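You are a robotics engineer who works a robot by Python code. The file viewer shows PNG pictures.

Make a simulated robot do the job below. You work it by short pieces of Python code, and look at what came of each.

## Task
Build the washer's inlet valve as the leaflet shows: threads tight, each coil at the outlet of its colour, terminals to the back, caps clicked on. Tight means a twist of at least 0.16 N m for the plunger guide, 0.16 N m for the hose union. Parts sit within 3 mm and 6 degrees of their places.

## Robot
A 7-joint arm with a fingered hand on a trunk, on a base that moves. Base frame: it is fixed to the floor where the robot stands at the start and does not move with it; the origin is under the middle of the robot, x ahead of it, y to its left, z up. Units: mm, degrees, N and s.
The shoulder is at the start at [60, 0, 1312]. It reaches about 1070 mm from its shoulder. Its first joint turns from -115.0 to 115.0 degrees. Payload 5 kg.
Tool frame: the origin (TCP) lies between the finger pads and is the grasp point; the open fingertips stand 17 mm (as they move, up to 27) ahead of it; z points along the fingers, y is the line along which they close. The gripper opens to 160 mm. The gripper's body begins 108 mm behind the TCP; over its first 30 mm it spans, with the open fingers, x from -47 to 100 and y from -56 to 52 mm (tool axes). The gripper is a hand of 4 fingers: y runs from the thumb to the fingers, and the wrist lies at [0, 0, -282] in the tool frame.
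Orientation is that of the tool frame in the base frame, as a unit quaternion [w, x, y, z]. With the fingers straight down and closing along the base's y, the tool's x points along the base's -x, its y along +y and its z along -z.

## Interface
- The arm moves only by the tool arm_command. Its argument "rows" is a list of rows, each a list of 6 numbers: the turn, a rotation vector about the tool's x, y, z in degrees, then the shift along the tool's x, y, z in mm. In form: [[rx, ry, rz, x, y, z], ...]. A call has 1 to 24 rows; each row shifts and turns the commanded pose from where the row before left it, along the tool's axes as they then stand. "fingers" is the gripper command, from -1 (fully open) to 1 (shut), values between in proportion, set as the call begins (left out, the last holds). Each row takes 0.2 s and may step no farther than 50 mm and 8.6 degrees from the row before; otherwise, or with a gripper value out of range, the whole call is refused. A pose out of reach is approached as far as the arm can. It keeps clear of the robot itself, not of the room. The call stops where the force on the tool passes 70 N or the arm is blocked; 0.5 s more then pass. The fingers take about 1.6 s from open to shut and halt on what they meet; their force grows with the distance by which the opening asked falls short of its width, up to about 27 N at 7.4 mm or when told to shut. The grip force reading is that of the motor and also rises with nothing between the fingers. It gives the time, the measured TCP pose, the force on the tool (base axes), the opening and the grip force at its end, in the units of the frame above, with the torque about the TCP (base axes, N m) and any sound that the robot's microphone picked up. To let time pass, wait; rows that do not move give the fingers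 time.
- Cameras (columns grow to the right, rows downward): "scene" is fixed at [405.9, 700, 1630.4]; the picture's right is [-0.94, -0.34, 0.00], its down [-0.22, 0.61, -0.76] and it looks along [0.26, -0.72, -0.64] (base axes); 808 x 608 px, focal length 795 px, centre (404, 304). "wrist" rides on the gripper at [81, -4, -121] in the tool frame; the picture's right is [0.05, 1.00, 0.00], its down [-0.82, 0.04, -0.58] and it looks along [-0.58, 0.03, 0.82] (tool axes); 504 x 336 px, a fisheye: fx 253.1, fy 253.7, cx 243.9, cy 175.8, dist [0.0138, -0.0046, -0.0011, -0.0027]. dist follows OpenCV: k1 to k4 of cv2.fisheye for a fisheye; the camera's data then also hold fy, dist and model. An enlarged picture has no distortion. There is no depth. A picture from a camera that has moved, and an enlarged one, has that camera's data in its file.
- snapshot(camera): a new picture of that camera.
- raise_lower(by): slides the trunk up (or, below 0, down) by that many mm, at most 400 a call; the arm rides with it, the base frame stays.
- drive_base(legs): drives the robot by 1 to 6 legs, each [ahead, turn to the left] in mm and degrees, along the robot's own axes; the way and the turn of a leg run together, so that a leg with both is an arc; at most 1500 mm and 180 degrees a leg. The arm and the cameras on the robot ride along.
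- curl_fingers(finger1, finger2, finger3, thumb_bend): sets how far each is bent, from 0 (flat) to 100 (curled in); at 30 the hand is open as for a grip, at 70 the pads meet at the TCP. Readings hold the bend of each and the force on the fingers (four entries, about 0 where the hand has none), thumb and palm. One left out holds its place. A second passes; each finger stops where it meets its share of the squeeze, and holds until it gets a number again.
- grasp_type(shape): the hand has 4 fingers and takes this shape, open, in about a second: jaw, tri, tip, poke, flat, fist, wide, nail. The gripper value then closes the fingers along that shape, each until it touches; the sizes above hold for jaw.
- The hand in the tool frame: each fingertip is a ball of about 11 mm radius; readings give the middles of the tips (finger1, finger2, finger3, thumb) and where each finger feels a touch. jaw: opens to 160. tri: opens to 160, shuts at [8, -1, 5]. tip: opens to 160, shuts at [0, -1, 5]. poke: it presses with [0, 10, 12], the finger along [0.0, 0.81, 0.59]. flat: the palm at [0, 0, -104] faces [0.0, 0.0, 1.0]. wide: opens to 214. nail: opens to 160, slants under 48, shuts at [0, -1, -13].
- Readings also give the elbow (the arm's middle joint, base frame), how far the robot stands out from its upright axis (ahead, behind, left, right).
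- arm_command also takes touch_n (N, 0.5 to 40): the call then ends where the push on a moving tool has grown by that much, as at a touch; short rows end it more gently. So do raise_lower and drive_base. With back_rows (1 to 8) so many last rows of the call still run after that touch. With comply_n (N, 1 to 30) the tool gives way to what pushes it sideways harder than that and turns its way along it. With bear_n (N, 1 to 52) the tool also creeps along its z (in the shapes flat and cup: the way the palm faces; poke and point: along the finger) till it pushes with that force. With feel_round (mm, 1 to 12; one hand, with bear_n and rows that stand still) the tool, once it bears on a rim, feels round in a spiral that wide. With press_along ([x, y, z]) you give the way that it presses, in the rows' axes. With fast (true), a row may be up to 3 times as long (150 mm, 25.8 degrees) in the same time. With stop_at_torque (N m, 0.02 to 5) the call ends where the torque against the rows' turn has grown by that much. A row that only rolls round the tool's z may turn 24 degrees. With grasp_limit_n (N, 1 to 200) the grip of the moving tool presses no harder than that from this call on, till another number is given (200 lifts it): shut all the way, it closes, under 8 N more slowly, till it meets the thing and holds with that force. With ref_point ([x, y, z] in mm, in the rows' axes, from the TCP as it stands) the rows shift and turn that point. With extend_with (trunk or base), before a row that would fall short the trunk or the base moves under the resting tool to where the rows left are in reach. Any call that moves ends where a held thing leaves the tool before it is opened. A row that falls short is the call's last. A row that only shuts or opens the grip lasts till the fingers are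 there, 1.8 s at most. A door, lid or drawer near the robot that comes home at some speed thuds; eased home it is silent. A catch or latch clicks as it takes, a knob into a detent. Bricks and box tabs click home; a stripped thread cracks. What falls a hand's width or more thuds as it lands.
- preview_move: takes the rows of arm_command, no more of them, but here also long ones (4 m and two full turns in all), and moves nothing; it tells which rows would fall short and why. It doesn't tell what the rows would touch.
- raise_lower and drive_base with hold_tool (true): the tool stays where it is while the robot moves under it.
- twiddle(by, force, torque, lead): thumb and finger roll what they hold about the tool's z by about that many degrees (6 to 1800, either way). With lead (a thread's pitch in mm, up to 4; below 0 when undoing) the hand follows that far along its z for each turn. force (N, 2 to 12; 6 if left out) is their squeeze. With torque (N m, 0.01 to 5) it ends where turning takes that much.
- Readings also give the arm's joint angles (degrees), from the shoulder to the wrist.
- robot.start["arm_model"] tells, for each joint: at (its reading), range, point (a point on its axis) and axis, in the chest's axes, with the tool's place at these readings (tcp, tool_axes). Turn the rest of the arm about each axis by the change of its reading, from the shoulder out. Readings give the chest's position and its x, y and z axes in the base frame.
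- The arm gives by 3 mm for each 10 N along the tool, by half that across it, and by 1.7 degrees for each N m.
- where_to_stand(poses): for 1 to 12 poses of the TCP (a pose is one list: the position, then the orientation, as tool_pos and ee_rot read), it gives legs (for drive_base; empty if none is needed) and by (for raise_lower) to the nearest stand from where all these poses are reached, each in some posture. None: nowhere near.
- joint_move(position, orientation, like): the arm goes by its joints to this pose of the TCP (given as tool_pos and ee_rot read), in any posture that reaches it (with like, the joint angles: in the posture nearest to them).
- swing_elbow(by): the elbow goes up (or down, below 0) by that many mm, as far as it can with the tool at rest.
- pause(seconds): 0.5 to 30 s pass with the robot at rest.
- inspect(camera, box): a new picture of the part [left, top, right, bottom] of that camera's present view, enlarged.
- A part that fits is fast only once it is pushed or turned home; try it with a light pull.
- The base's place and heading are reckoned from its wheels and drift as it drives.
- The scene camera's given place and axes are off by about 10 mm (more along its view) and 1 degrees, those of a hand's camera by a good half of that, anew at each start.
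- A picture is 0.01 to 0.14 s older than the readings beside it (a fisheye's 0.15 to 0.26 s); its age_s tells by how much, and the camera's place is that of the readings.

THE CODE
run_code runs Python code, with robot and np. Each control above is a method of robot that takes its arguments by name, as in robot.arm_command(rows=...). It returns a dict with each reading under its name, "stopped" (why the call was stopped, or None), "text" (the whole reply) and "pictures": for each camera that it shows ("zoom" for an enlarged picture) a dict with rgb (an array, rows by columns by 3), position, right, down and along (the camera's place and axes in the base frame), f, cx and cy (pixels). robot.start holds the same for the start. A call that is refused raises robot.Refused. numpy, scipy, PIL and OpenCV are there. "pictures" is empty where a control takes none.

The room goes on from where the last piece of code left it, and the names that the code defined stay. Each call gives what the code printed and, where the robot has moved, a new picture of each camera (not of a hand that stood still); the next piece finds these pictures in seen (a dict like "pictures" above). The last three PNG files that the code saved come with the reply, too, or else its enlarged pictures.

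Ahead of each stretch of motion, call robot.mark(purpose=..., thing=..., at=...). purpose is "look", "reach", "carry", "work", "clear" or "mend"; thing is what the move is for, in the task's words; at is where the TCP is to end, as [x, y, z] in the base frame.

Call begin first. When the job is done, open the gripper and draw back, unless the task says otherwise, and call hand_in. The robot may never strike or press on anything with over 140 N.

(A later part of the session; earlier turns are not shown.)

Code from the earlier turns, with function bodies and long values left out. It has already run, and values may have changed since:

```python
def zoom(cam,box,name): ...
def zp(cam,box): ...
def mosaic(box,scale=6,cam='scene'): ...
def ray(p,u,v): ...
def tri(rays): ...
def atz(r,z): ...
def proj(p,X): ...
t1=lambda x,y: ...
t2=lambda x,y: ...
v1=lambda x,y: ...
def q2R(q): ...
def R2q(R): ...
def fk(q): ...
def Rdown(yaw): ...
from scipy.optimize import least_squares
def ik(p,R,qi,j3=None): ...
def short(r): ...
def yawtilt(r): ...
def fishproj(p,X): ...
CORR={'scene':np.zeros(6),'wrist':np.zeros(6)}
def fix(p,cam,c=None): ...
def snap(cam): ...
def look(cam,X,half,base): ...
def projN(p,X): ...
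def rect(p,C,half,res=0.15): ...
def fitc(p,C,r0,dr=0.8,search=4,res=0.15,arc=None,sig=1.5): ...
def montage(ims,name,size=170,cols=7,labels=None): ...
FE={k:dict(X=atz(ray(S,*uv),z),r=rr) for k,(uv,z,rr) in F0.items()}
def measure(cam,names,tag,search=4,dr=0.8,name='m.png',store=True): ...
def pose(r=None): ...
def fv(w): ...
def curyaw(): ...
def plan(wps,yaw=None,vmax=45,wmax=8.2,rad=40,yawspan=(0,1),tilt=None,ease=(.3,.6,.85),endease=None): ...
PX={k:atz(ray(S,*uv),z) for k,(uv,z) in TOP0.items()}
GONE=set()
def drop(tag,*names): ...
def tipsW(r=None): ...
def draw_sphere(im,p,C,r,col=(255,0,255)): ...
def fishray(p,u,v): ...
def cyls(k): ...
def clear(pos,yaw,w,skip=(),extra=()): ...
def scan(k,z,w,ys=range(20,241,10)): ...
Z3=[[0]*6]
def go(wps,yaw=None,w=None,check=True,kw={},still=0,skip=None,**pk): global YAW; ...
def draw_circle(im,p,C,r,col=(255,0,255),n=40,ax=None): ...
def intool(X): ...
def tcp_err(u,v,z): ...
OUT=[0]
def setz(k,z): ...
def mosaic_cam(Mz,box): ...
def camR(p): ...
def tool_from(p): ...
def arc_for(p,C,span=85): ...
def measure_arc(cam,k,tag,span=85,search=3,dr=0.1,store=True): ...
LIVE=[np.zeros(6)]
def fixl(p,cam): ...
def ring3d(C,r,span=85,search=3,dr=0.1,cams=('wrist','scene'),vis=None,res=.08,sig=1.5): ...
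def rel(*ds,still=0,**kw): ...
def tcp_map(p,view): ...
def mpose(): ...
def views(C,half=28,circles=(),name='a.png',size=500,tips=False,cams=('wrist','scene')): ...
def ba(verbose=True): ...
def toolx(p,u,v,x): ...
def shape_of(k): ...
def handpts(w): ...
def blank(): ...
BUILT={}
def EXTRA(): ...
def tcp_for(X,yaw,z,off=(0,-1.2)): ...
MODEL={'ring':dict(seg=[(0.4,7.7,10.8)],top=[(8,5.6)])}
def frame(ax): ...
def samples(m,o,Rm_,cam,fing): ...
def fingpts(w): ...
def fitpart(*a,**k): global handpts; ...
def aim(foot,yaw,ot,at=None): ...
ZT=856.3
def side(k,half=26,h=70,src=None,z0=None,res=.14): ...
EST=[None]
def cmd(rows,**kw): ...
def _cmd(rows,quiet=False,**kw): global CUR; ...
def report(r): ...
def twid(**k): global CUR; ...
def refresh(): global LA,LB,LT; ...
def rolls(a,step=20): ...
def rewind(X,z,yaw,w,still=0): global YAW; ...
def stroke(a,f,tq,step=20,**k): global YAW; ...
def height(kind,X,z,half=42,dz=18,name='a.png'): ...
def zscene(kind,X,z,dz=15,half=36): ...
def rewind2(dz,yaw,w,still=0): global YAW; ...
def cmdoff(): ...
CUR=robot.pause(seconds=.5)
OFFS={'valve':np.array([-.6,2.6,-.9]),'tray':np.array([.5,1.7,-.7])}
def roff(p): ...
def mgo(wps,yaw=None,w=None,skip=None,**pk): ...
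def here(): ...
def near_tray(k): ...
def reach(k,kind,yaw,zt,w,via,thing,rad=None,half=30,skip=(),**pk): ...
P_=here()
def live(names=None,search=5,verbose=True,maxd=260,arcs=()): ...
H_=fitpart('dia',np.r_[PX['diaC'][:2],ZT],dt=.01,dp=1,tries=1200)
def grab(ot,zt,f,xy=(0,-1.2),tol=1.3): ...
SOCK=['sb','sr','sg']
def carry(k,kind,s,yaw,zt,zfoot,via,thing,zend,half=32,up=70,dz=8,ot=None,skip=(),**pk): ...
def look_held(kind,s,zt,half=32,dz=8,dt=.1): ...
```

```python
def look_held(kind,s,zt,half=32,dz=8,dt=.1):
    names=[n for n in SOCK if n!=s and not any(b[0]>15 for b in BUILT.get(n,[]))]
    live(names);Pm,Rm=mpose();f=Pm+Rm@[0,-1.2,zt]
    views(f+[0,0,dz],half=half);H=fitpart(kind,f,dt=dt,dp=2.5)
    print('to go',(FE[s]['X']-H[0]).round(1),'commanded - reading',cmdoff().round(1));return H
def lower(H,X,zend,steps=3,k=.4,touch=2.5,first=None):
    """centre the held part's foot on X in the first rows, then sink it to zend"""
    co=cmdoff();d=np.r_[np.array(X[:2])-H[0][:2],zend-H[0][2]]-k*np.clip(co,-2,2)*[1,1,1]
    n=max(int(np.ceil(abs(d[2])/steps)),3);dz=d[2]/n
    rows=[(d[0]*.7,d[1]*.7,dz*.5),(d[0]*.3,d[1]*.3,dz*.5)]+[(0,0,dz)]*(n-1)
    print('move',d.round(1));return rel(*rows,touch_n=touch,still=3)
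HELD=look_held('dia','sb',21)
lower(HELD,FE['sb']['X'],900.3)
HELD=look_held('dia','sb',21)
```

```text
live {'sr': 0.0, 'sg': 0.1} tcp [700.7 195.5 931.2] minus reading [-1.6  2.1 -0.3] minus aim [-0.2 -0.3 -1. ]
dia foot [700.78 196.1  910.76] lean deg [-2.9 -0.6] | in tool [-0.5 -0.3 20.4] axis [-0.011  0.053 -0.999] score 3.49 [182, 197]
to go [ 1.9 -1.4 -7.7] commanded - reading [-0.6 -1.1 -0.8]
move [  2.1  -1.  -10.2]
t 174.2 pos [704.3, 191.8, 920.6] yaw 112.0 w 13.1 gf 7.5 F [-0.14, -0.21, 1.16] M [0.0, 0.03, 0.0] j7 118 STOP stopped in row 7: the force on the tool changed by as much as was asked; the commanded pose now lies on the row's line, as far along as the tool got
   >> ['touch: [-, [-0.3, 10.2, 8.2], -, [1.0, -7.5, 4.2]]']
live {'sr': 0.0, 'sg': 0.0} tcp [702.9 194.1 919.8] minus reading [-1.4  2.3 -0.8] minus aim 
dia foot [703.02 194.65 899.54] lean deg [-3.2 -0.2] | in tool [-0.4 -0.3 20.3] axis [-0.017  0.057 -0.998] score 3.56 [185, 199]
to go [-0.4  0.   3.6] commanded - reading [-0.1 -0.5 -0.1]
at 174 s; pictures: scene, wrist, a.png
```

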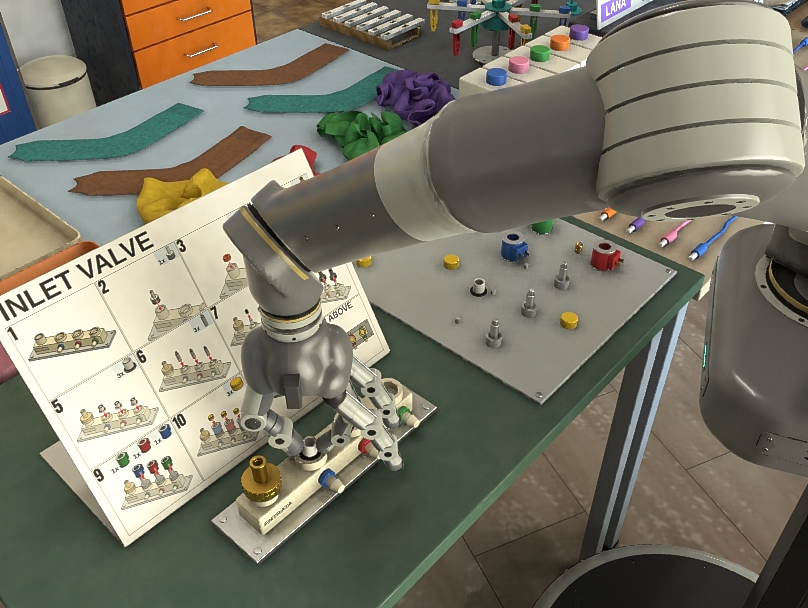

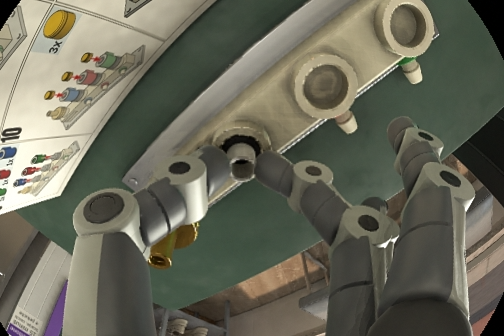

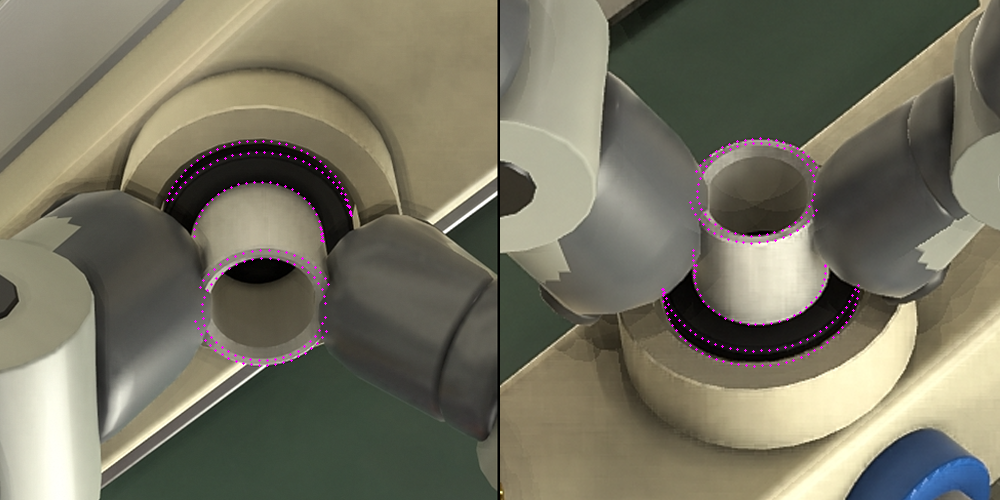

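```python
def release(w,thing):
    P_=here();robot.mark(purpose='clear',thing=thing,at=[round(P_[0]),round(P_[1]),round(P_[2]+45)])
    cmd(Z3*2,fingers=fv(w))
def seated(kind,s,z,half=30,dz=10,name='b.png'):
    X=FE[s]['X'];views([X[0],X[1],z+dz],half=half,size=400,name=name)
    H=fitpart(kind,[X[0],X[1],z],dt=.06,dp=1.5,name=name,tries=1000,hide=[np.r_[X[:2],0,0]]);return H
release(28,'diaphragm')
Hs=seated('dia','sb',891.3)
assert abs(Hs[0][2]-891.3)<1.2
BUILT['sb']=[(8.4,8.5)]
H_=reach('diaB','dia',105,22.5,30,[here()+[0,0,60],(600,-40,985)],'diaphragm',skip=('sb','sb+'))
```

```text
t 175.9 pos [704.4, 191.9, 920.3] yaw 112.0 w 28.3 gf 0.1 F [-0.06, 0.0, 0.29] M [0.01, -0.01, -0.02] j7 118 
dia foot [702.91 194.89 892.05] lean deg [-1.7  1.3] | in tool [-0.8 -0.2 27.6] axis [-0.032  0.022 -0.999] score 3.15 [264, 270]
clearance (13, 'g3', 18) of 19
t 180.5 pos [800.4, -302.7, 880.1] yaw 105.0 w 30.0 gf 0.1 F [0.2, -0.26, 0.02] M [0.02, 0.01, 0.04] j7 88 
live {'blue': 0.4, 'capB': 0.1} tcp [ 801.1 -299.9  879.2] minus reading [ 0.7  2.8 -0.9] minus aim [-1.6  0.4  0.4]
dia foot [ 803.91 -300.53  856.61] lean deg [-0.6  1.1] | in tool [ 1.3 -2.5 22.6] axis [-0.017  0.004 -1.   ] score 3.03 [263, 270]
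at 181 s; pictures: scene, wrist, b.png, a.png
```

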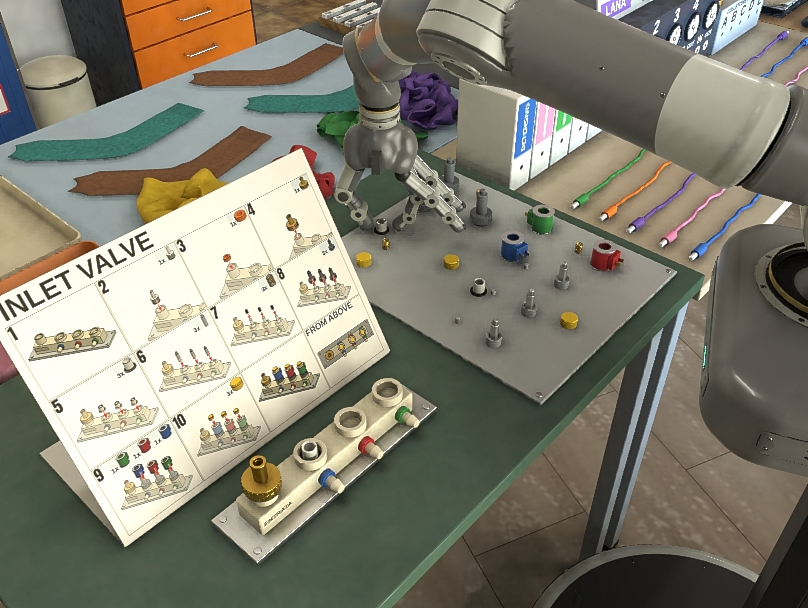

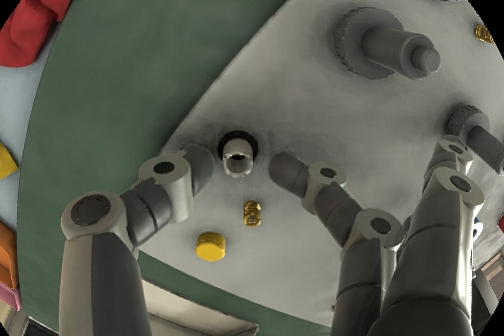

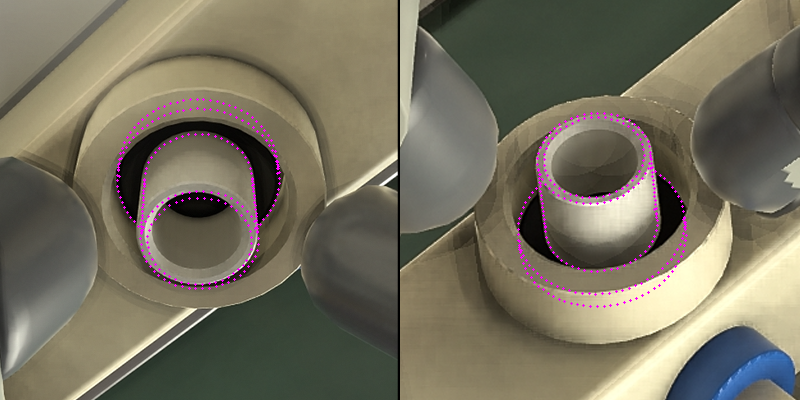

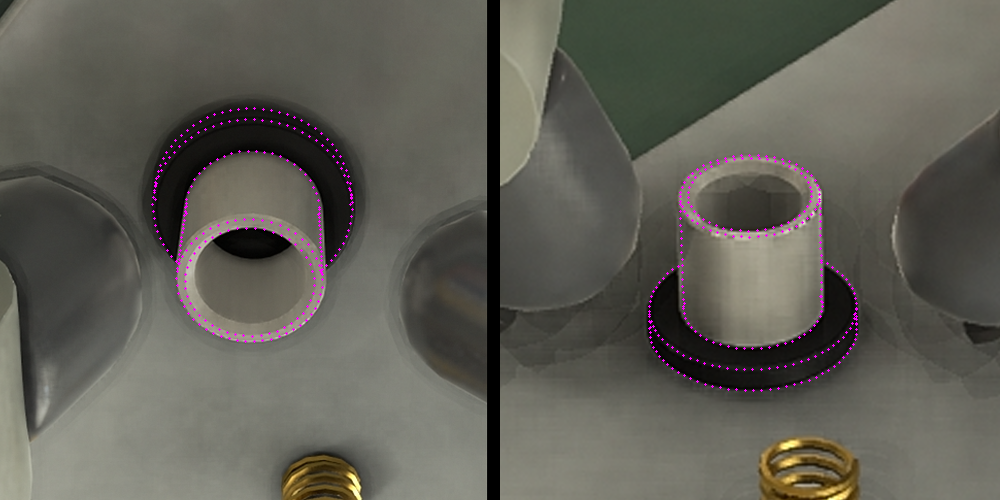

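```python
grab(H_[2],22,7)
HELD=carry('diaB','dia','sr',112,21.2,909,[(610,-90)],'diaphragm',899.5)
assert np.hypot(*(FE['sr']['X']-HELD[0])[:2])<5 and np.hypot(*HELD[1][:2])<.12
lower(HELD,FE['sr']['X'],903.1+17.6-HELD[2][2])
HELD=look_held('dia','sr',21)
```

```text
t 181.0 pos [802.5, -302.7, 878.5] yaw 105.0 w 30.0 gf 0.0 F [-0.7, -0.3, -0.3] M [0.0, -0.02, 0.0] j7 88 
t 182.5 pos [802.1, -302.7, 878.4] yaw 105.0 w 13.9 gf 7.3 F [0.07, 0.04, 0.13] M [0.01, -0.01, 0.01] j7 88 
   >> ['touch: [-, [-0.3, 10.4, 5.0], -, [-0.7, -8.0, 4.8]]']
[0.0, 5.8, 0.0, 0.1, 5.8, 0.0]
clearance (18, 'g3', 0) of 18
t 186.9 pos [676.8, 133.2, 932.3] yaw 111.9 w 13.1 gf 6.4 F [0.08, -0.3, -0.34] M [0.03, 0.02, 0.0] j7 112 
   >> ['touch: [-, [-0.4, 8.5, 5.1], -, [-0.3, -7.2, 4.8]]']
live {'sg': 0.0} tcp [676.3 135.8 931.7] minus reading [-0.5  2.6 -0.6] minus aim [-0.3  1.3  1.5]
dia foot [675.96 136.   910.91] lean deg [-2.5 -0.8] | in tool [-0.2  0.3 20.7] axis [-0.009  0.046 -0.999] score 3.33 [185, 201]
to go [ 1.8 -1.1 -7.8] commanded - reading [ 0.7 -1.2 -0.4]
move [  1.5  -0.6 -10.8]
t 188.7 pos [679.2, 132.5, 920.7] yaw 111.9 w 13.1 gf 7.2 F [-0.08, 0.09, 0.23] M [-0.01, 0.02, -0.03] j7 111 
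   >> ['touch: [-, [0.4, 9.8, 6.0], -, [0.2, -6.7, 5.3]]']
live {'sg': 0.0} tcp [678.1 135.  920.1] minus reading [-1.1  2.5 -0.6] minus aim [ 0.2 -0.2 -0.8]
dia foot [677.87 135.02 899.72] lean deg [-2.8 -0.9] | in tool [ 0.   0.1 20.3] axis [-0.01   0.052 -0.999] score 3.42 [190, 200]
to go [-0.1 -0.1  3.4] commanded - reading [-0.2 -1.2  0.2]
at 189 s; pictures: scene, wrist, a.png
```

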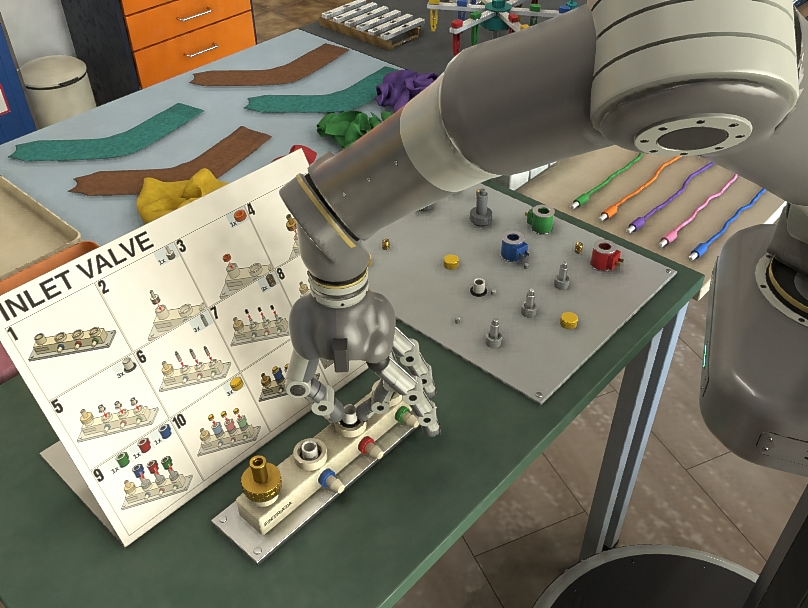

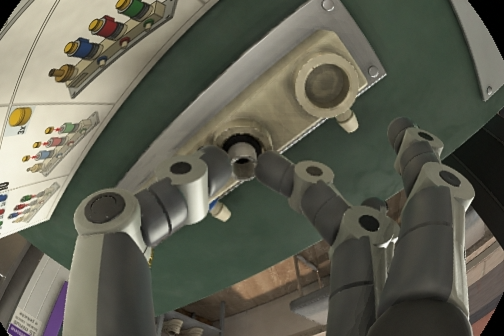

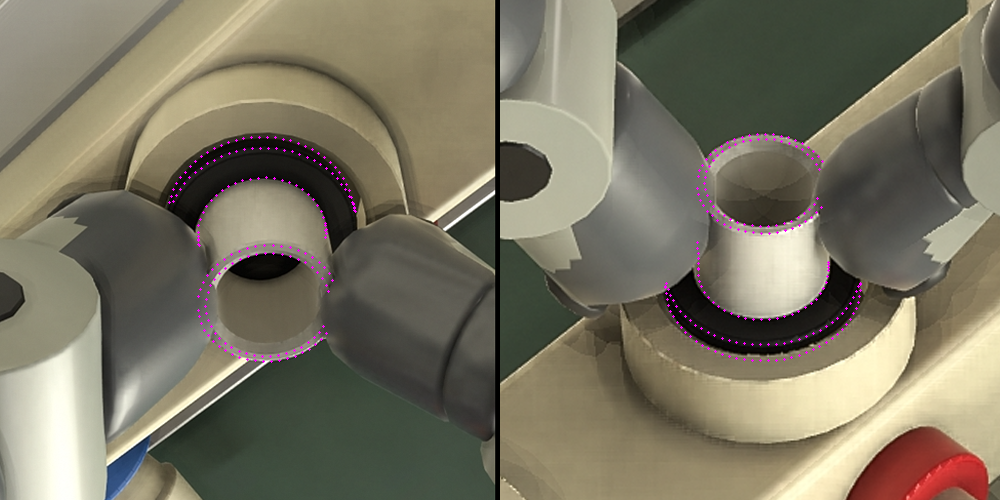

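```python
release(27,'diaphragm')
Hs=seated('dia','sr',891.3)
BUILT['sr']=[(8.4,8.5)]
OUT[0]=2;scan('diaA',ZT+22.5,27,range(20,140,3))
def clear_all(pos,yaw,w,skip,n=3):
    out=[];sk=list(skip)
    for i in range(n):
        c=clear(pos,yaw,w,tuple(sk));out.append(c);sk.append(c[1])
    return out
for y in(66,69,72,75,110,113,116,119): print(y,clear_all(tcp_for(PX['diaA'],y,ZT+22.5),y,27,['diaA']))
```

```text
t 190.1 pos [679.2, 132.5, 920.7] yaw 111.9 w 26.3 gf 0.1 F [0.15, 0.11, -0.24] M [0.05, 0.01, 0.03] j7 111 
dia foot [677.92 134.16 892.54] lean deg [-1.8  4.2] | in tool [ 0.9  0.5 27.5] axis [-0.087  0.003 -0.996] score 3.07 [263, 269]
diaA 20:1plC 23:7plC 26:13plC 29:7plC 32:1plC 35:-5plC 38:-11plC 41:-12plC 44:-12plC 47:-8plC 50:-3plB 53:-5plB 56:-6plB 59:-6plB 62:-4plB 65:-1plB 68:3peg1 71:2peg1 74:2peg1 77:1peg1 80:1peg1 83:0peg1 86:-3plB 89:-5plB 92:-6plB 95:-6plB 98:-8plA 101:-11plA 104:-11plA 107:-6plA 110:0peg1 113:0peg1 116:0peg1 119:0peg1 122:0plA 125:-6plA 128:-11plA 131:-11plA 134:-10blue 137:-11blue
66 [(1, 'plB'), (4, 'peg1'), (10, 'capC')]
69 [(3, 'peg1'), (5, 'plB'), (11, 'capC')]
72 [(2, 'peg1'), (9, 'plB'), (13, 'capC')]
75 [(2, 'peg1'), (12, 'plB'), (17, 'capC')]
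110 [(0, 'peg1'), (0, 'plA'), (11, 'plB')]
113 [(0, 'peg1'), (7, 'plA'), (15, 'plB')]
116 [(0, 'peg1'), (13, 'plA'), (14, 'peg0')]
119 [(1, 'peg1'), (7, 'plA'), (10, 'peg0')]
at 190 s; pictures: scene, wrist, b.png
```

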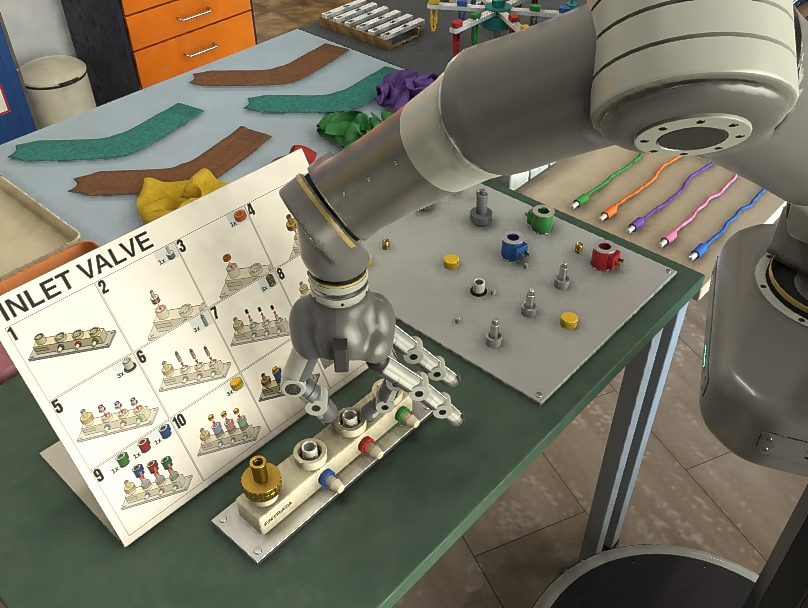

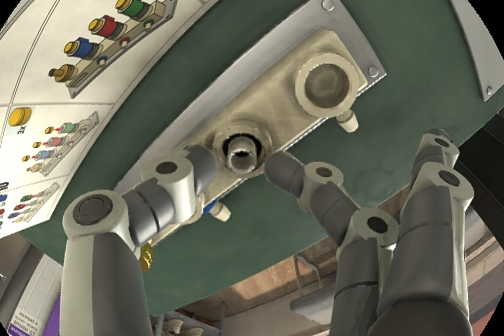

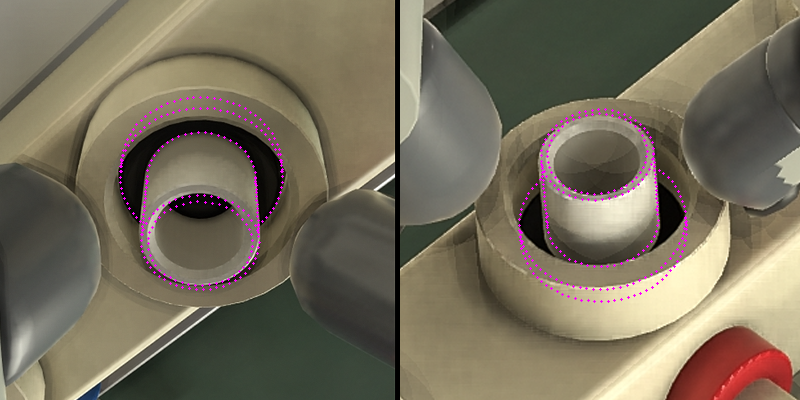

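```python
def reach(k,kind,yaw,zt,w,via,thing,rad=None,half=30,skip=(),cams=('wrist','scene'),zc=965,dt=.01,**pk):
    T=tcp_for(PX[k],yaw,ZT+zt);robot.mark(purpose='reach',thing=thing,at=T.round(1).tolist());OUT[0]=0
    mgo(list(via)+[np.r_[T[:2],zc],T],yaw=yaw,w=w,rad=rad or [40]+[110]*(len(via)-1)+[35],still=3,skip=(k,)+tuple(skip),yawspan=pk.pop('yawspan',(.08,.7)),endease=(.15,.3,.5,.75),**pk)
    live([n for n in FE if n not in GONE and FE[n]['X'][1]<0]);views(np.r_[PX[k][:2],ZT+zt-10],half=half,size=420)
    return fitpart(kind,np.r_[PX[k][:2],ZT],dt=dt,dp=2,tries=1200,cams=cams,zsd=.4)
H_=reach('diaA','dia',70,22.8,27,[here()+[0,0,55]],'diaphragm',skip=('sr','sr+','peg1'),rad=[40,45])
```

```text
clearance (15, 'capC', 13) of 14
t 193.6 pos [606.7, -200.9, 879.5] yaw 70.0 w 26.4 gf 0.0 F [0.34, -0.11, -0.02] M [0.07, -0.01, -0.03] j7 101 
live {'capA': 0.0, 'capB': 0.2, 'diaA': 0.1} tcp [ 607.  -199.1  879.1] minus reading [ 0.3  1.8 -0.4] minus aim [-1.2 -0.4 -0. ]
dia foot [ 609.57 -199.25  856.69] lean deg [-0.4  0.6] | in tool [-0.8 -2.5 22.4] axis [-0.006  0.012 -1.   ] score 3.21 [262, 265]
at 194 s; pictures: scene, wrist, a.png
```

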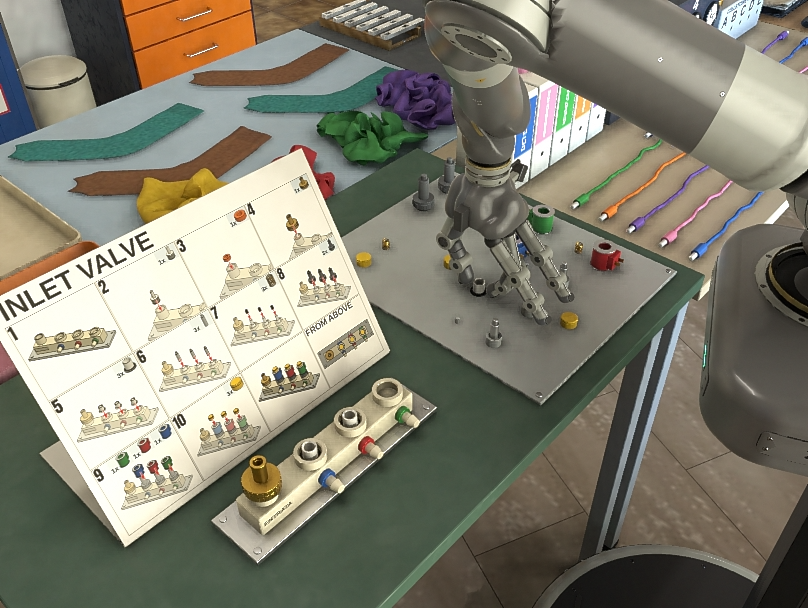

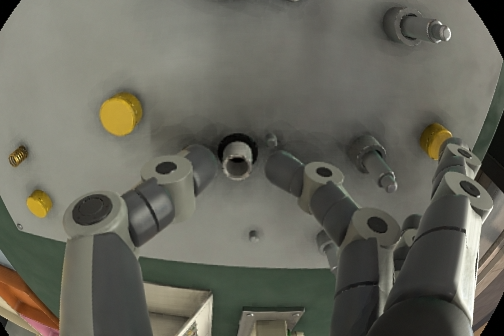

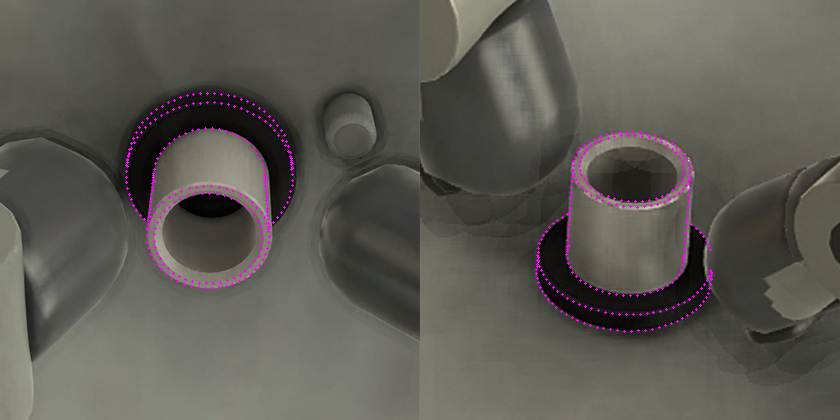

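```python
def live(names=None,search=4,verbose=True,maxd=260,arcs=()):
    base=snap('wrist');obs=[]
    Rc=camR(base);prior=Rc.T@(pose()[0]+roff(pose()[0])-tool_from(base)[0])*.6
    v=np.r_[0,0,0,prior];cp=fix(base,'wrist',CORR['wrist']+v);Pm,Rm=tool_from(base);H=fingpts(max(CUR['gripper_width'],0));Hw=H[:,:3]@Rm.T+Pm
    for k in list(names if names is not None else FE)+list(arcs):
        f=FE[k]
        if k in GONE or np.linalg.norm((f['X']-cp['position'])[:2])>maxd: continue
        uv=fishproj(cp,f['X'])
        if not(14<uv[0]<490 and 12<uv[1]<300): continue
        d=f['X']-cp['position'];D=np.linalg.norm(d);d=d/D;q=Hw-cp['position'];al=q@d
        if k not in arcs and np.any((np.linalg.norm(q-al[:,None]*d,axis=1)<H[:,3]-1+f['r']*.3*al/D)&(al<D)): continue
        p=look('wrist',f['X'],f['r']+search+4,base);pc=fix(p,'wrist',CORR['wrist']+v)
        c,rr,sc,vis=fitc(pc,f['X'],f['r'],.15 if k not in arcs else .01,search if k not in arcs else 2.2,arc=arc_for(pc,f['X'],62) if k in arcs else None)
        if sc>=(2.2 if k not in arcs else 1.6): obs.append((k,p,proj(pc,c),sc,2 if k in arcs else 1))
    def res(v,det=False):
        r=[];q=fix(base,'wrist',CORR['wrist']+v)
        for k,p,uv,sc,wt in obs:
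            qq=dict(q,f=p['f'],cx=p['cx'],cy=p['cy']);o,d=ray(qq,*uv);w=FE[k]['X']-o;e=w-d*(w@d)
            r.append(e/(1 if det else wt*(0.15+np.linalg.norm(w)*.0004)/max(-d[2],.3)))
        if det: return {o[0]:round(float(np.linalg.norm(e)),1) for o,e in zip(obs,r)}
        return np.r_[np.concatenate(r),v[:3]/np.radians(.1),(v[3:]-prior)/.8]
    if obs: v=least_squares(res,v,loss='soft_l1',x_scale=[.002]*3+[1]*3).x
    LIVE[0]=v;Pm,Rm=mpose()
    if verbose: print('live',res(v,True) if obs else 'nothing seen','tcp',Pm.round(1),'minus reading',(Pm-pose()[0]).round(1),'minus aim',(Pm-EST[0][0]).round(1) if EST[0] is not None else '')
    EST[0]=(Pm,Rm)
def look_held(kind,s,zt,half=32,dz=8,dt=.1,size=420,name='a.png',hide=()):
    free=[n for n in SOCK if not any(b[0]>15 for b in BUILT.get(n,[]))]
    live([n for n in free if n!=s],arcs=[s] if s in free else []);Pm,Rm=mpose();f=Pm+Rm@[0,-.5,zt]
    views(f+[0,0,dz],half=half,size=size,name=name);H=fitpart(kind,f,dt=dt,dp=2.5,name=name,hide=hide)
    print('to go',(FE[s]['X']-H[0]).round(1),'commanded - reading',cmdoff().round(1));return H
grab(H_[2],22.4,7)
HELD=carry('diaA','dia','sg',112,21.2,909,[],'diaphragm',899.5,ot=[0,.2,21],up=75)
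assert np.hypot(*(FE['sg']['X']-HELD[0])[:2])<5 and np.hypot(*HELD[1][:2])<.12
lower(HELD,FE['sg']['X'],903.1+17.6-HELD[2][2])
HELD=look_held('dia','sg',21)
```

```text
t 194.1 pos [610.3, -201.1, 880.3] yaw 70.0 w 26.4 gf 0.0 F [-0.2, 0.3, 0.2] M [-0.03, 0.01, -0.02] j7 101 
t 195.4 pos [610.2, -201.0, 880.3] yaw 70.0 w 13.4 gf 6.8 F [-0.02, -0.11, 0.06] M [-0.02, 0.02, -0.04] j7 101 
   >> ['touch: [-, [1.7, 7.6, 5.6], -, [1.2, -9.0, 3.9]]']
[0.0, 6.3, 0.0, 0.1, 6.4, 0.0]
clearance (6, 'plB', 0) of 13
t 198.8 pos [654.2, 73.9, 929.7] yaw 111.8 w 12.6 gf 6.9 F [0.05, 0.08, -0.34] M [0.0, 0.0, 0.0] j7 104 
   >> ['touch: [-, [2.2, 7.5, 5.8], -, [1.8, -8.6, 3.7]]']
live {'sg': 0.1} tcp [652.8  75.9 929.5] minus reading [-1.4  2.  -0.2] minus aim [-0.1  0.8 -0.5]
dia foot [653.44  75.23 907.57] lean deg [-1.3  0.5] | in tool [ 0.8 -0.2 21.9] axis [-0.013  0.013 -1.   ] score 3.51 [184, 192]
to go [-0.6 -0.2 -4.4] commanded - reading [-1.  -1.3  1.2]
move [-0.2  0.3 -9.3]
t 200.6 pos [652.2, 73.9, 920.9] yaw 112.3 w 12.6 gf 7.2 F [-0.16, -0.2, -0.1] M [-0.02, -0.01, 0.04] j7 103 
   >> ['touch: [-, [1.8, 8.5, 6.0], -, [1.5, -8.6, 3.5]]']
live {'sg': 0.1} tcp [651.7  76.1 920.1] minus reading [-0.5  2.2 -0.8] minus aim [-0.9 -0.1 -0.1]
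dia foot [652.49  75.16 898.75] lean deg [-1.3  0.4] | in tool [ 1.1 -0.2 21.3] axis [-0.01   0.012 -1.   ] score 3.67 [189, 188]
to go [ 0.3 -0.2  4.4] commanded - reading [ 0.3 -0.6  0.6]
at 201 s; pictures: scene, wrist, a.png
```

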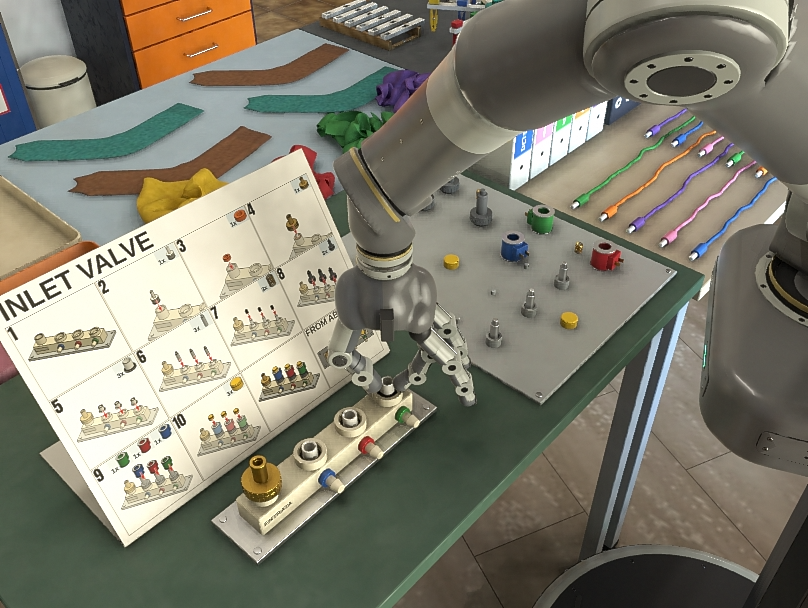

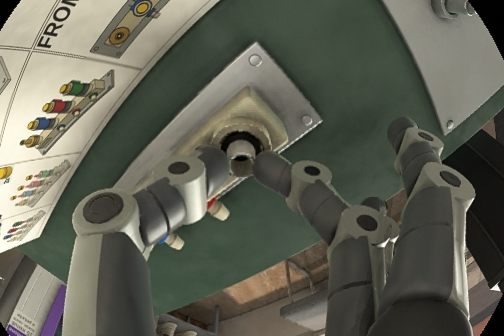

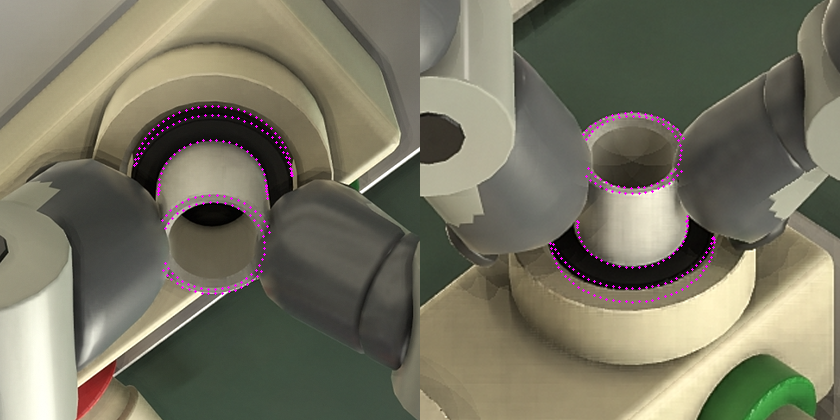

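```python
release(27,'diaphragm');BUILT['sg']=[(8.4,8.5)]
DIA={};vv=[]
for s in SOCK:
    DIA[s]=ring3d(np.r_[FE[s]['X'][:2],910.5],6.4,span=180,search=2,cams=('scene',),vis=vv);print(s,(DIA[s]-FE[s]['X']).round(2))
x=ring3d(DIA['sg'],6.4,span=180,search=2,vis=vv)
montage(vv,'m.png',size=150)
OUT[0]=2
for k in('plA','plB','plC'): scan(k,ZT+35,24,range(70,160,10))
```

```text
t 202.3 pos [652.2, 73.9, 920.9] yaw 112.3 w 25.7 gf 0.1 F [0.13, -0.02, 0.12] M [-0.02, 0.0, -0.02] j7 103 
[([702.5, 195.18, 910.5], 6.42, 4.4)]
sb [-0.16  0.48  7.41]
[([677.49, 135.57, 910.5], 6.42, 4.1)]
sr [-0.26  0.66  7.4 ]
[([652.64, 75.07, 910.5], 6.44, 3.4)]
sg [-0.16  0.06  7.37]
ring [652.79  74.62 910.02] miss 0.04 [([652.88, 74.35, 910.5], 6.38, 3.7), ([652.64, 75.05, 910.5], 6.42, 3.4)]
plA 70:31blue 80:33blue 90:24red 100:9red 110:-1red 120:-10red 130:-11red 140:-6red 150:-9red
plB 70:21capC 80:20capC 90:19capC 100:20capC 110:22capC 120:17plA 130:4plA 140:-3plA 150:4plA
plC 70:32peg2 80:33peg2 90:27capC 100:13capC 110:8capC 120:10capC 130:4plB 140:-3plB 150:4plB
at 202 s; pictures: scene, wrist, m.png
```

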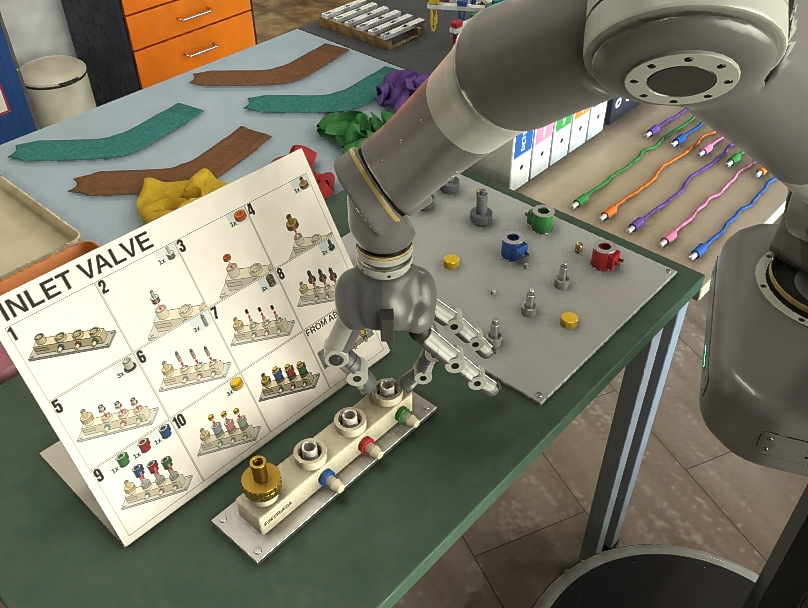

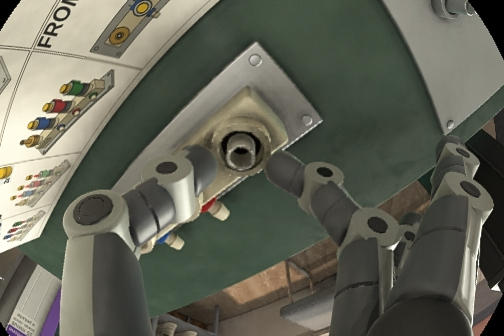

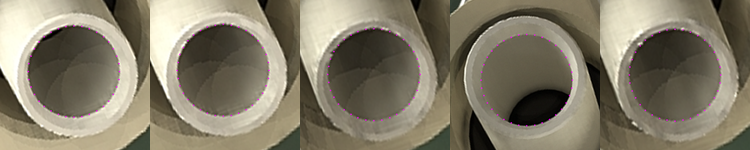

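```python
for s in SOCK: DIA[s]=DIA[s]+[.15,-.43,-.5]
MODEL['plh']=dict(seg=[(16,36.3,5.9,'ts'),(37,43.4,3.7)])
H_=reach('plC','plh',100,35.5,24,[here()+[0,0,50]],'plunger',skip=('sg','sg+'),rad=[35,35],zc=960)
```

```text
clearance (29, 'sr', 0) of 10
t 205.0 pos [556.6, -99.3, 893.1] yaw 100.0 w 23.7 gf 0.1 F [-0.4, -0.17, -0.13] M [-0.01, -0.02, -0.02] j7 80 
live {'capC': 0.1} tcp [557.3 -98.3 892.3] minus reading [ 0.7  1.  -0.8] minus aim [-1.6 -0.1  0.5]
plh foot [ 560.4  -100.52  856.12] lean deg [-0.5  3.2] | in tool [ 2.9 -2.7 36.2] axis [-0.062 -0.001 -0.998] score 2.84 [118, 119]
at 205 s; pictures: scene, wrist, a.png
```

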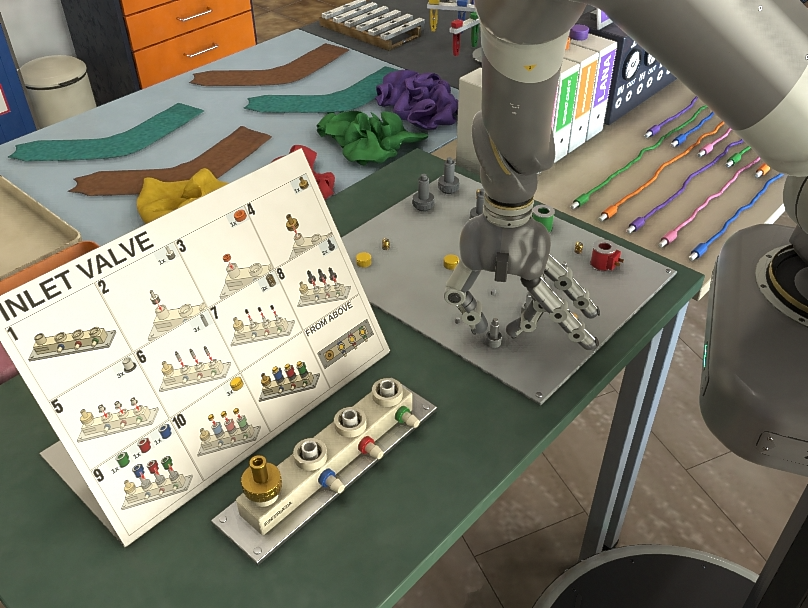

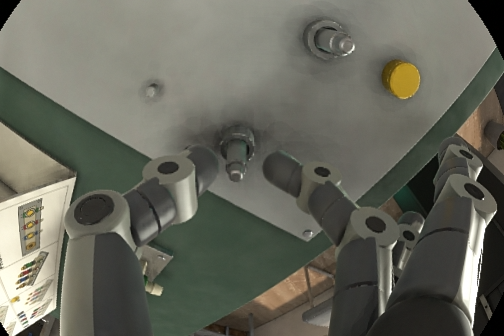

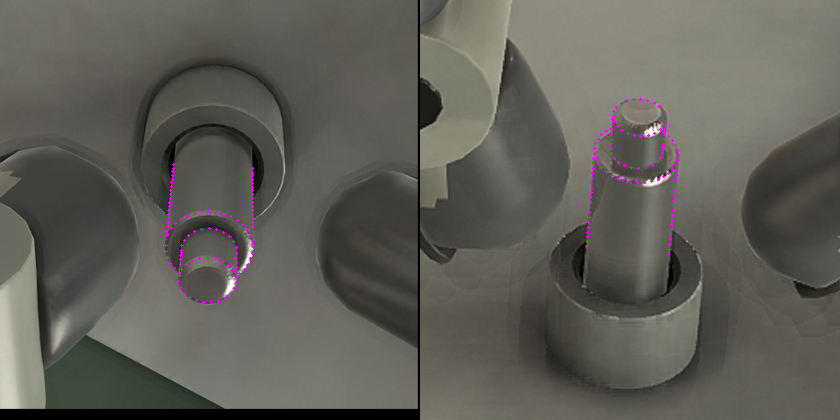

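```python
MODEL['pl']=dict(seg=[(0.7,35.6,5.9),(36.4,43.2,3.7)]);MODEL['plh']=dict(seg=[(16,35.6,5.9,'ts'),(36.4,43.2,3.7)])
def at_grip(H,zt):
    ot,at=H[2],H[3];h=zt-5;return np.r_[(ot+at*h)[:2],ot[2]]
grab(at_grip(H_,35),35,10)
HELD=carry('plC','pl','sb',112,35,917.5,[(600,40)],'plunger',895,ot=[0,.2,35],half=36,dz=16,up=85)
```

```text
t 205.6 pos [560.1, -100.7, 891.6] yaw 100.0 w 23.7 gf 0.1 F [0.5, -0.2, -0.1] M [-0.01, 0.02, -0.03] j7 80 
t 207.1 pos [560.0, -100.7, 891.5] yaw 100.0 w 8.2 gf 10.1 F [-0.28, 0.12, 0.1] M [-0.02, 0.02, 0.01] j7 80 
   >> ['touch: [-, [-0.2, 5.7, 5.3], -, [0.0, -6.2, 3.4]]']
[0.0, 9.0, 0.0, 0.1, 9.0, 0.0]
clearance (19, 'capC', 0) of 15
t 210.8 pos [704.0, 192.3, 952.3] yaw 111.8 w 8.1 gf 10.0 F [-0.16, -0.05, -0.78] M [-0.04, 0.0, 0.0] j7 120 
   >> ['touch: [-, [0.4, 4.7, 6.3], -, [0.3, -6.0, 4.1]]']
live {'sr': 0.1, 'sg': 0.1, 'sb': 0.6} tcp [702.7 194.9 951.9] minus reading [-1.3  2.6 -0.4] minus aim [-0.2  0.2 -0.6]
pl foot [704.42 196.08 919.  ] lean deg [-2.8 -1.2] | in tool [-0.3 -2.  32.9] axis [-0.002  0.052 -0.999] score 3.34 [134, 139]
to go [ -1.8  -1.4 -15.9] commanded - reading [ 1.2 -0.8  0.1]
at 211 s; pictures: scene, wrist, a.png
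```

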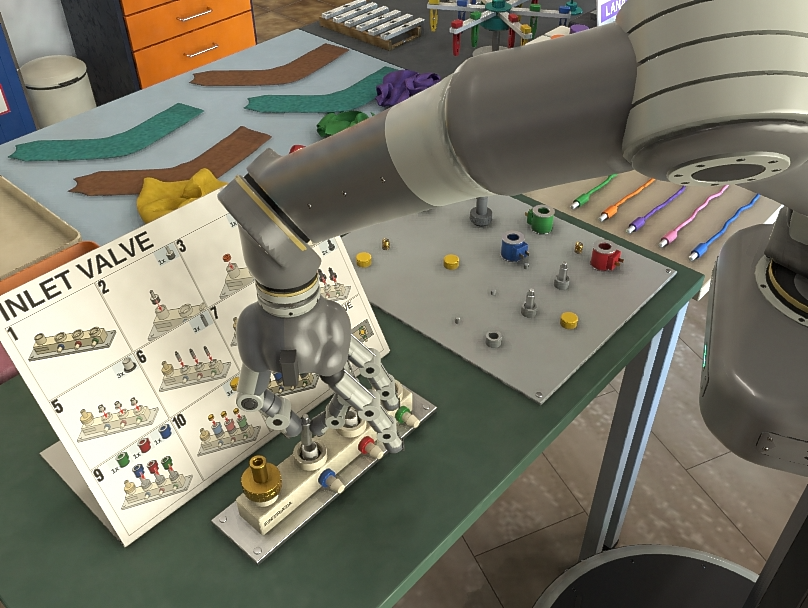

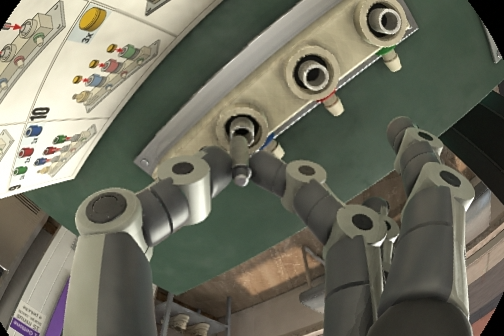

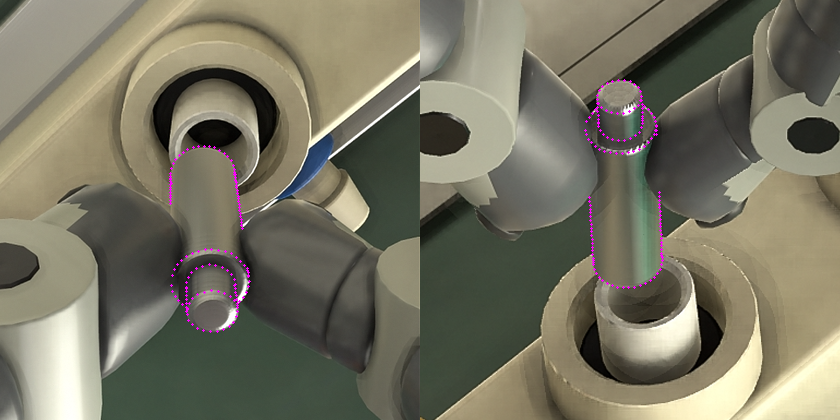

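```python
def lower(H,X,zend,steps=3,k=.4,touch=2.5,h=0,still=3):
    co=cmdoff();ref=H[0]+H[1]*h;d=np.r_[np.array(X[:2])-ref[:2],zend-H[0][2]]-k*np.clip(co,-2,2)
    n=max(int(np.ceil(abs(d[2])/steps)),3);dz=d[2]/n
    rows=[(d[0]*.7,d[1]*.7,dz*.5),(d[0]*.3,d[1]*.3,dz*.5)]+[(0,0,dz)]*(n-1)
    print('move',d.round(1));r=rel(*rows,touch_n=touch,still=still)
    if r['stopped']:
        global CUR
        CUR=robot.pause(seconds=.5);print('   at rest F',CUR['mean force'],CUR['tool_pos'])
    return r
lower(HELD,DIA['sb'],893.8,h=5)
MODEL['pls']=dict(seg=[(18,35.6,5.9,'ts'),(36.4,43.2,3.7)])
HELD=look_held('pls','sb',33,dz=24,dt=.04)
```

```text
move [ -2.   -0.9 -25.2]
t 213.6 pos [703.1, 192.1, 929.0] yaw 111.8 w 8.1 gf 9.5 F [-0.08, 0.05, 2.26] M [-0.04, -0.01, 0.03] j7 119 STOP stopped in row 12: the force on the tool changed by as much as was asked; the commanded pose now lies on the row's line, as far along as the tool got
   >> ['touch: [-, [0.3, 5.4, 6.1], -, [0.0, -5.9, 4.2]]']
   at rest F [-0.23, 0.18, 0.84] [703.1, 192.1, 929.0]
live {'sr': 0.0, 'sg': 0.1, 'sb': 0.3} tcp [702.  194.1 928.1] minus reading [-1.1  2.  -0.9] minus aim 
pls foot [703.06 198.05 895.41] lean deg [-1.7 -5.3] | in tool [-3.2 -2.4 32.7] axis [ 0.072  0.06  -0.996] score 3.2 [86, 90]
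to go [-0.4 -3.4  7.7] commanded - reading [ 0.3 -0.6 -1.1]
at 214 s; pictures: scene, wrist, a.png
```

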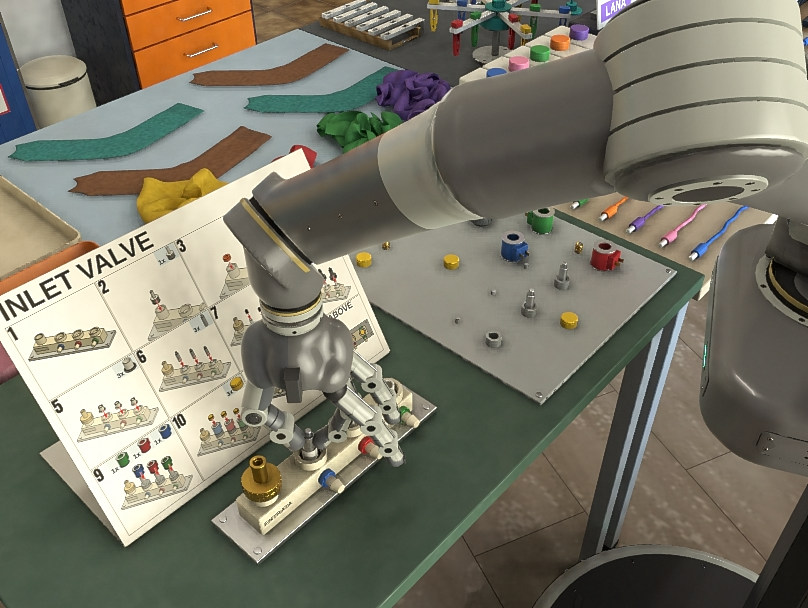

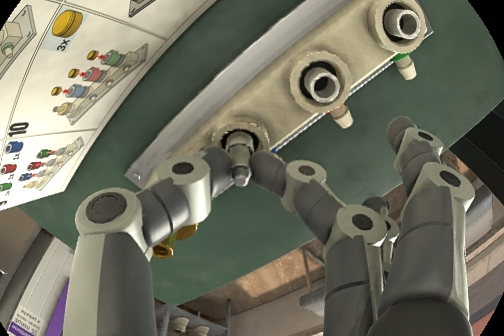

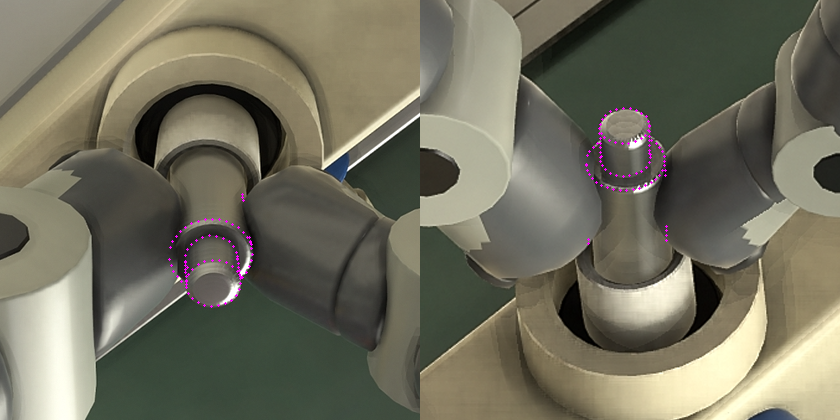

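```python
release(24,'plunger');BUILT['sb']=[(8.4,8.5),(6,36)]
H_=reach('plB','plh',110,35,24,[here()+[0,0,55],(600,30,985)],'plunger',skip=('sb','sb+'),zc=960)
assert np.abs(at_grip(H_,35)-[0,-1.2,35]).max()<4.5
grab(at_grip(H_,35),35,10)
HELD=carry('plB','pl','sr',112,35,917,[],'plunger',895,ot=[0,-1.5,33.5],half=36,dz=16,up=85)
```

```text
t 215.8 pos [703.2, 192.1, 928.8] yaw 111.8 w 24.3 gf 0.1 F [-0.19, -0.08, 0.52] M [0.02, -0.01, 0.01] j7 119 
clearance (22, 'capC', 14) of 15
t 219.7 pos [526.2, -180.1, 894.0] yaw 110.0 w 24.1 gf 0.0 F [-0.17, 0.04, 0.21] M [0.02, 0.02, 0.02] j7 61 
live {'red': 0.1} tcp [ 526.  -179.3  893.5] minus reading [-0.2  0.8 -0.5] minus aim [-0.5 -2.2  2.2]
plh foot [ 527.48 -177.74  856.57] lean deg [-0.1  0.5] | in tool [-1.  -2.1 36.9] axis [-0.007  0.002 -1.   ] score 2.79 [120, 120]
t 220.1 pos [525.5, -179.0, 892.8] yaw 109.9 w 24.1 gf 0.1 F [0.3, 0.1, 0.1] M [-0.01, 0.0, 0.01] j7 60 
t 221.6 pos [525.4, -179.0, 892.8] yaw 110.0 w 7.5 gf 9.8 F [-0.23, -0.02, 0.1] M [-0.01, -0.01, 0.04] j7 60 
   >> ['touch: [-, [1.2, 4.8, 6.3], -, [1.5, -6.6, 3.9]]']
[0.1, 8.7, 0.0, 0.1, 8.5, 0.0]
clearance (30, 'capC', 0) of 15
t 225.4 pos [676.7, 132.3, 951.7] yaw 112.0 w 7.0 gf 10.0 F [0.27, -0.13, -0.61] M [-0.02, 0.02, -0.01] j7 113 
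   >> ['touch: [-, [0.5, 4.8, 5.8], -, [1.0, -7.0, 3.1]]']
live {'sg': 0.0, 'sr': 0.5} tcp [676.5 134.6 950.9] minus reading [-0.2  2.3 -0.8] minus aim [0.1 0.3 0.4]
pl foot [678.65 135.86 916.59] lean deg [-1.8 -1.2] | in tool [-0.5 -2.3 34.3] axis [ 0.012  0.033 -0.999] score 3.29 [128, 135]
to go [ -0.9  -0.9 -13.5] commanded - reading [ 0.2  0.3 -0.4]
at 225 s; pictures: scene, wrist, a.png
```

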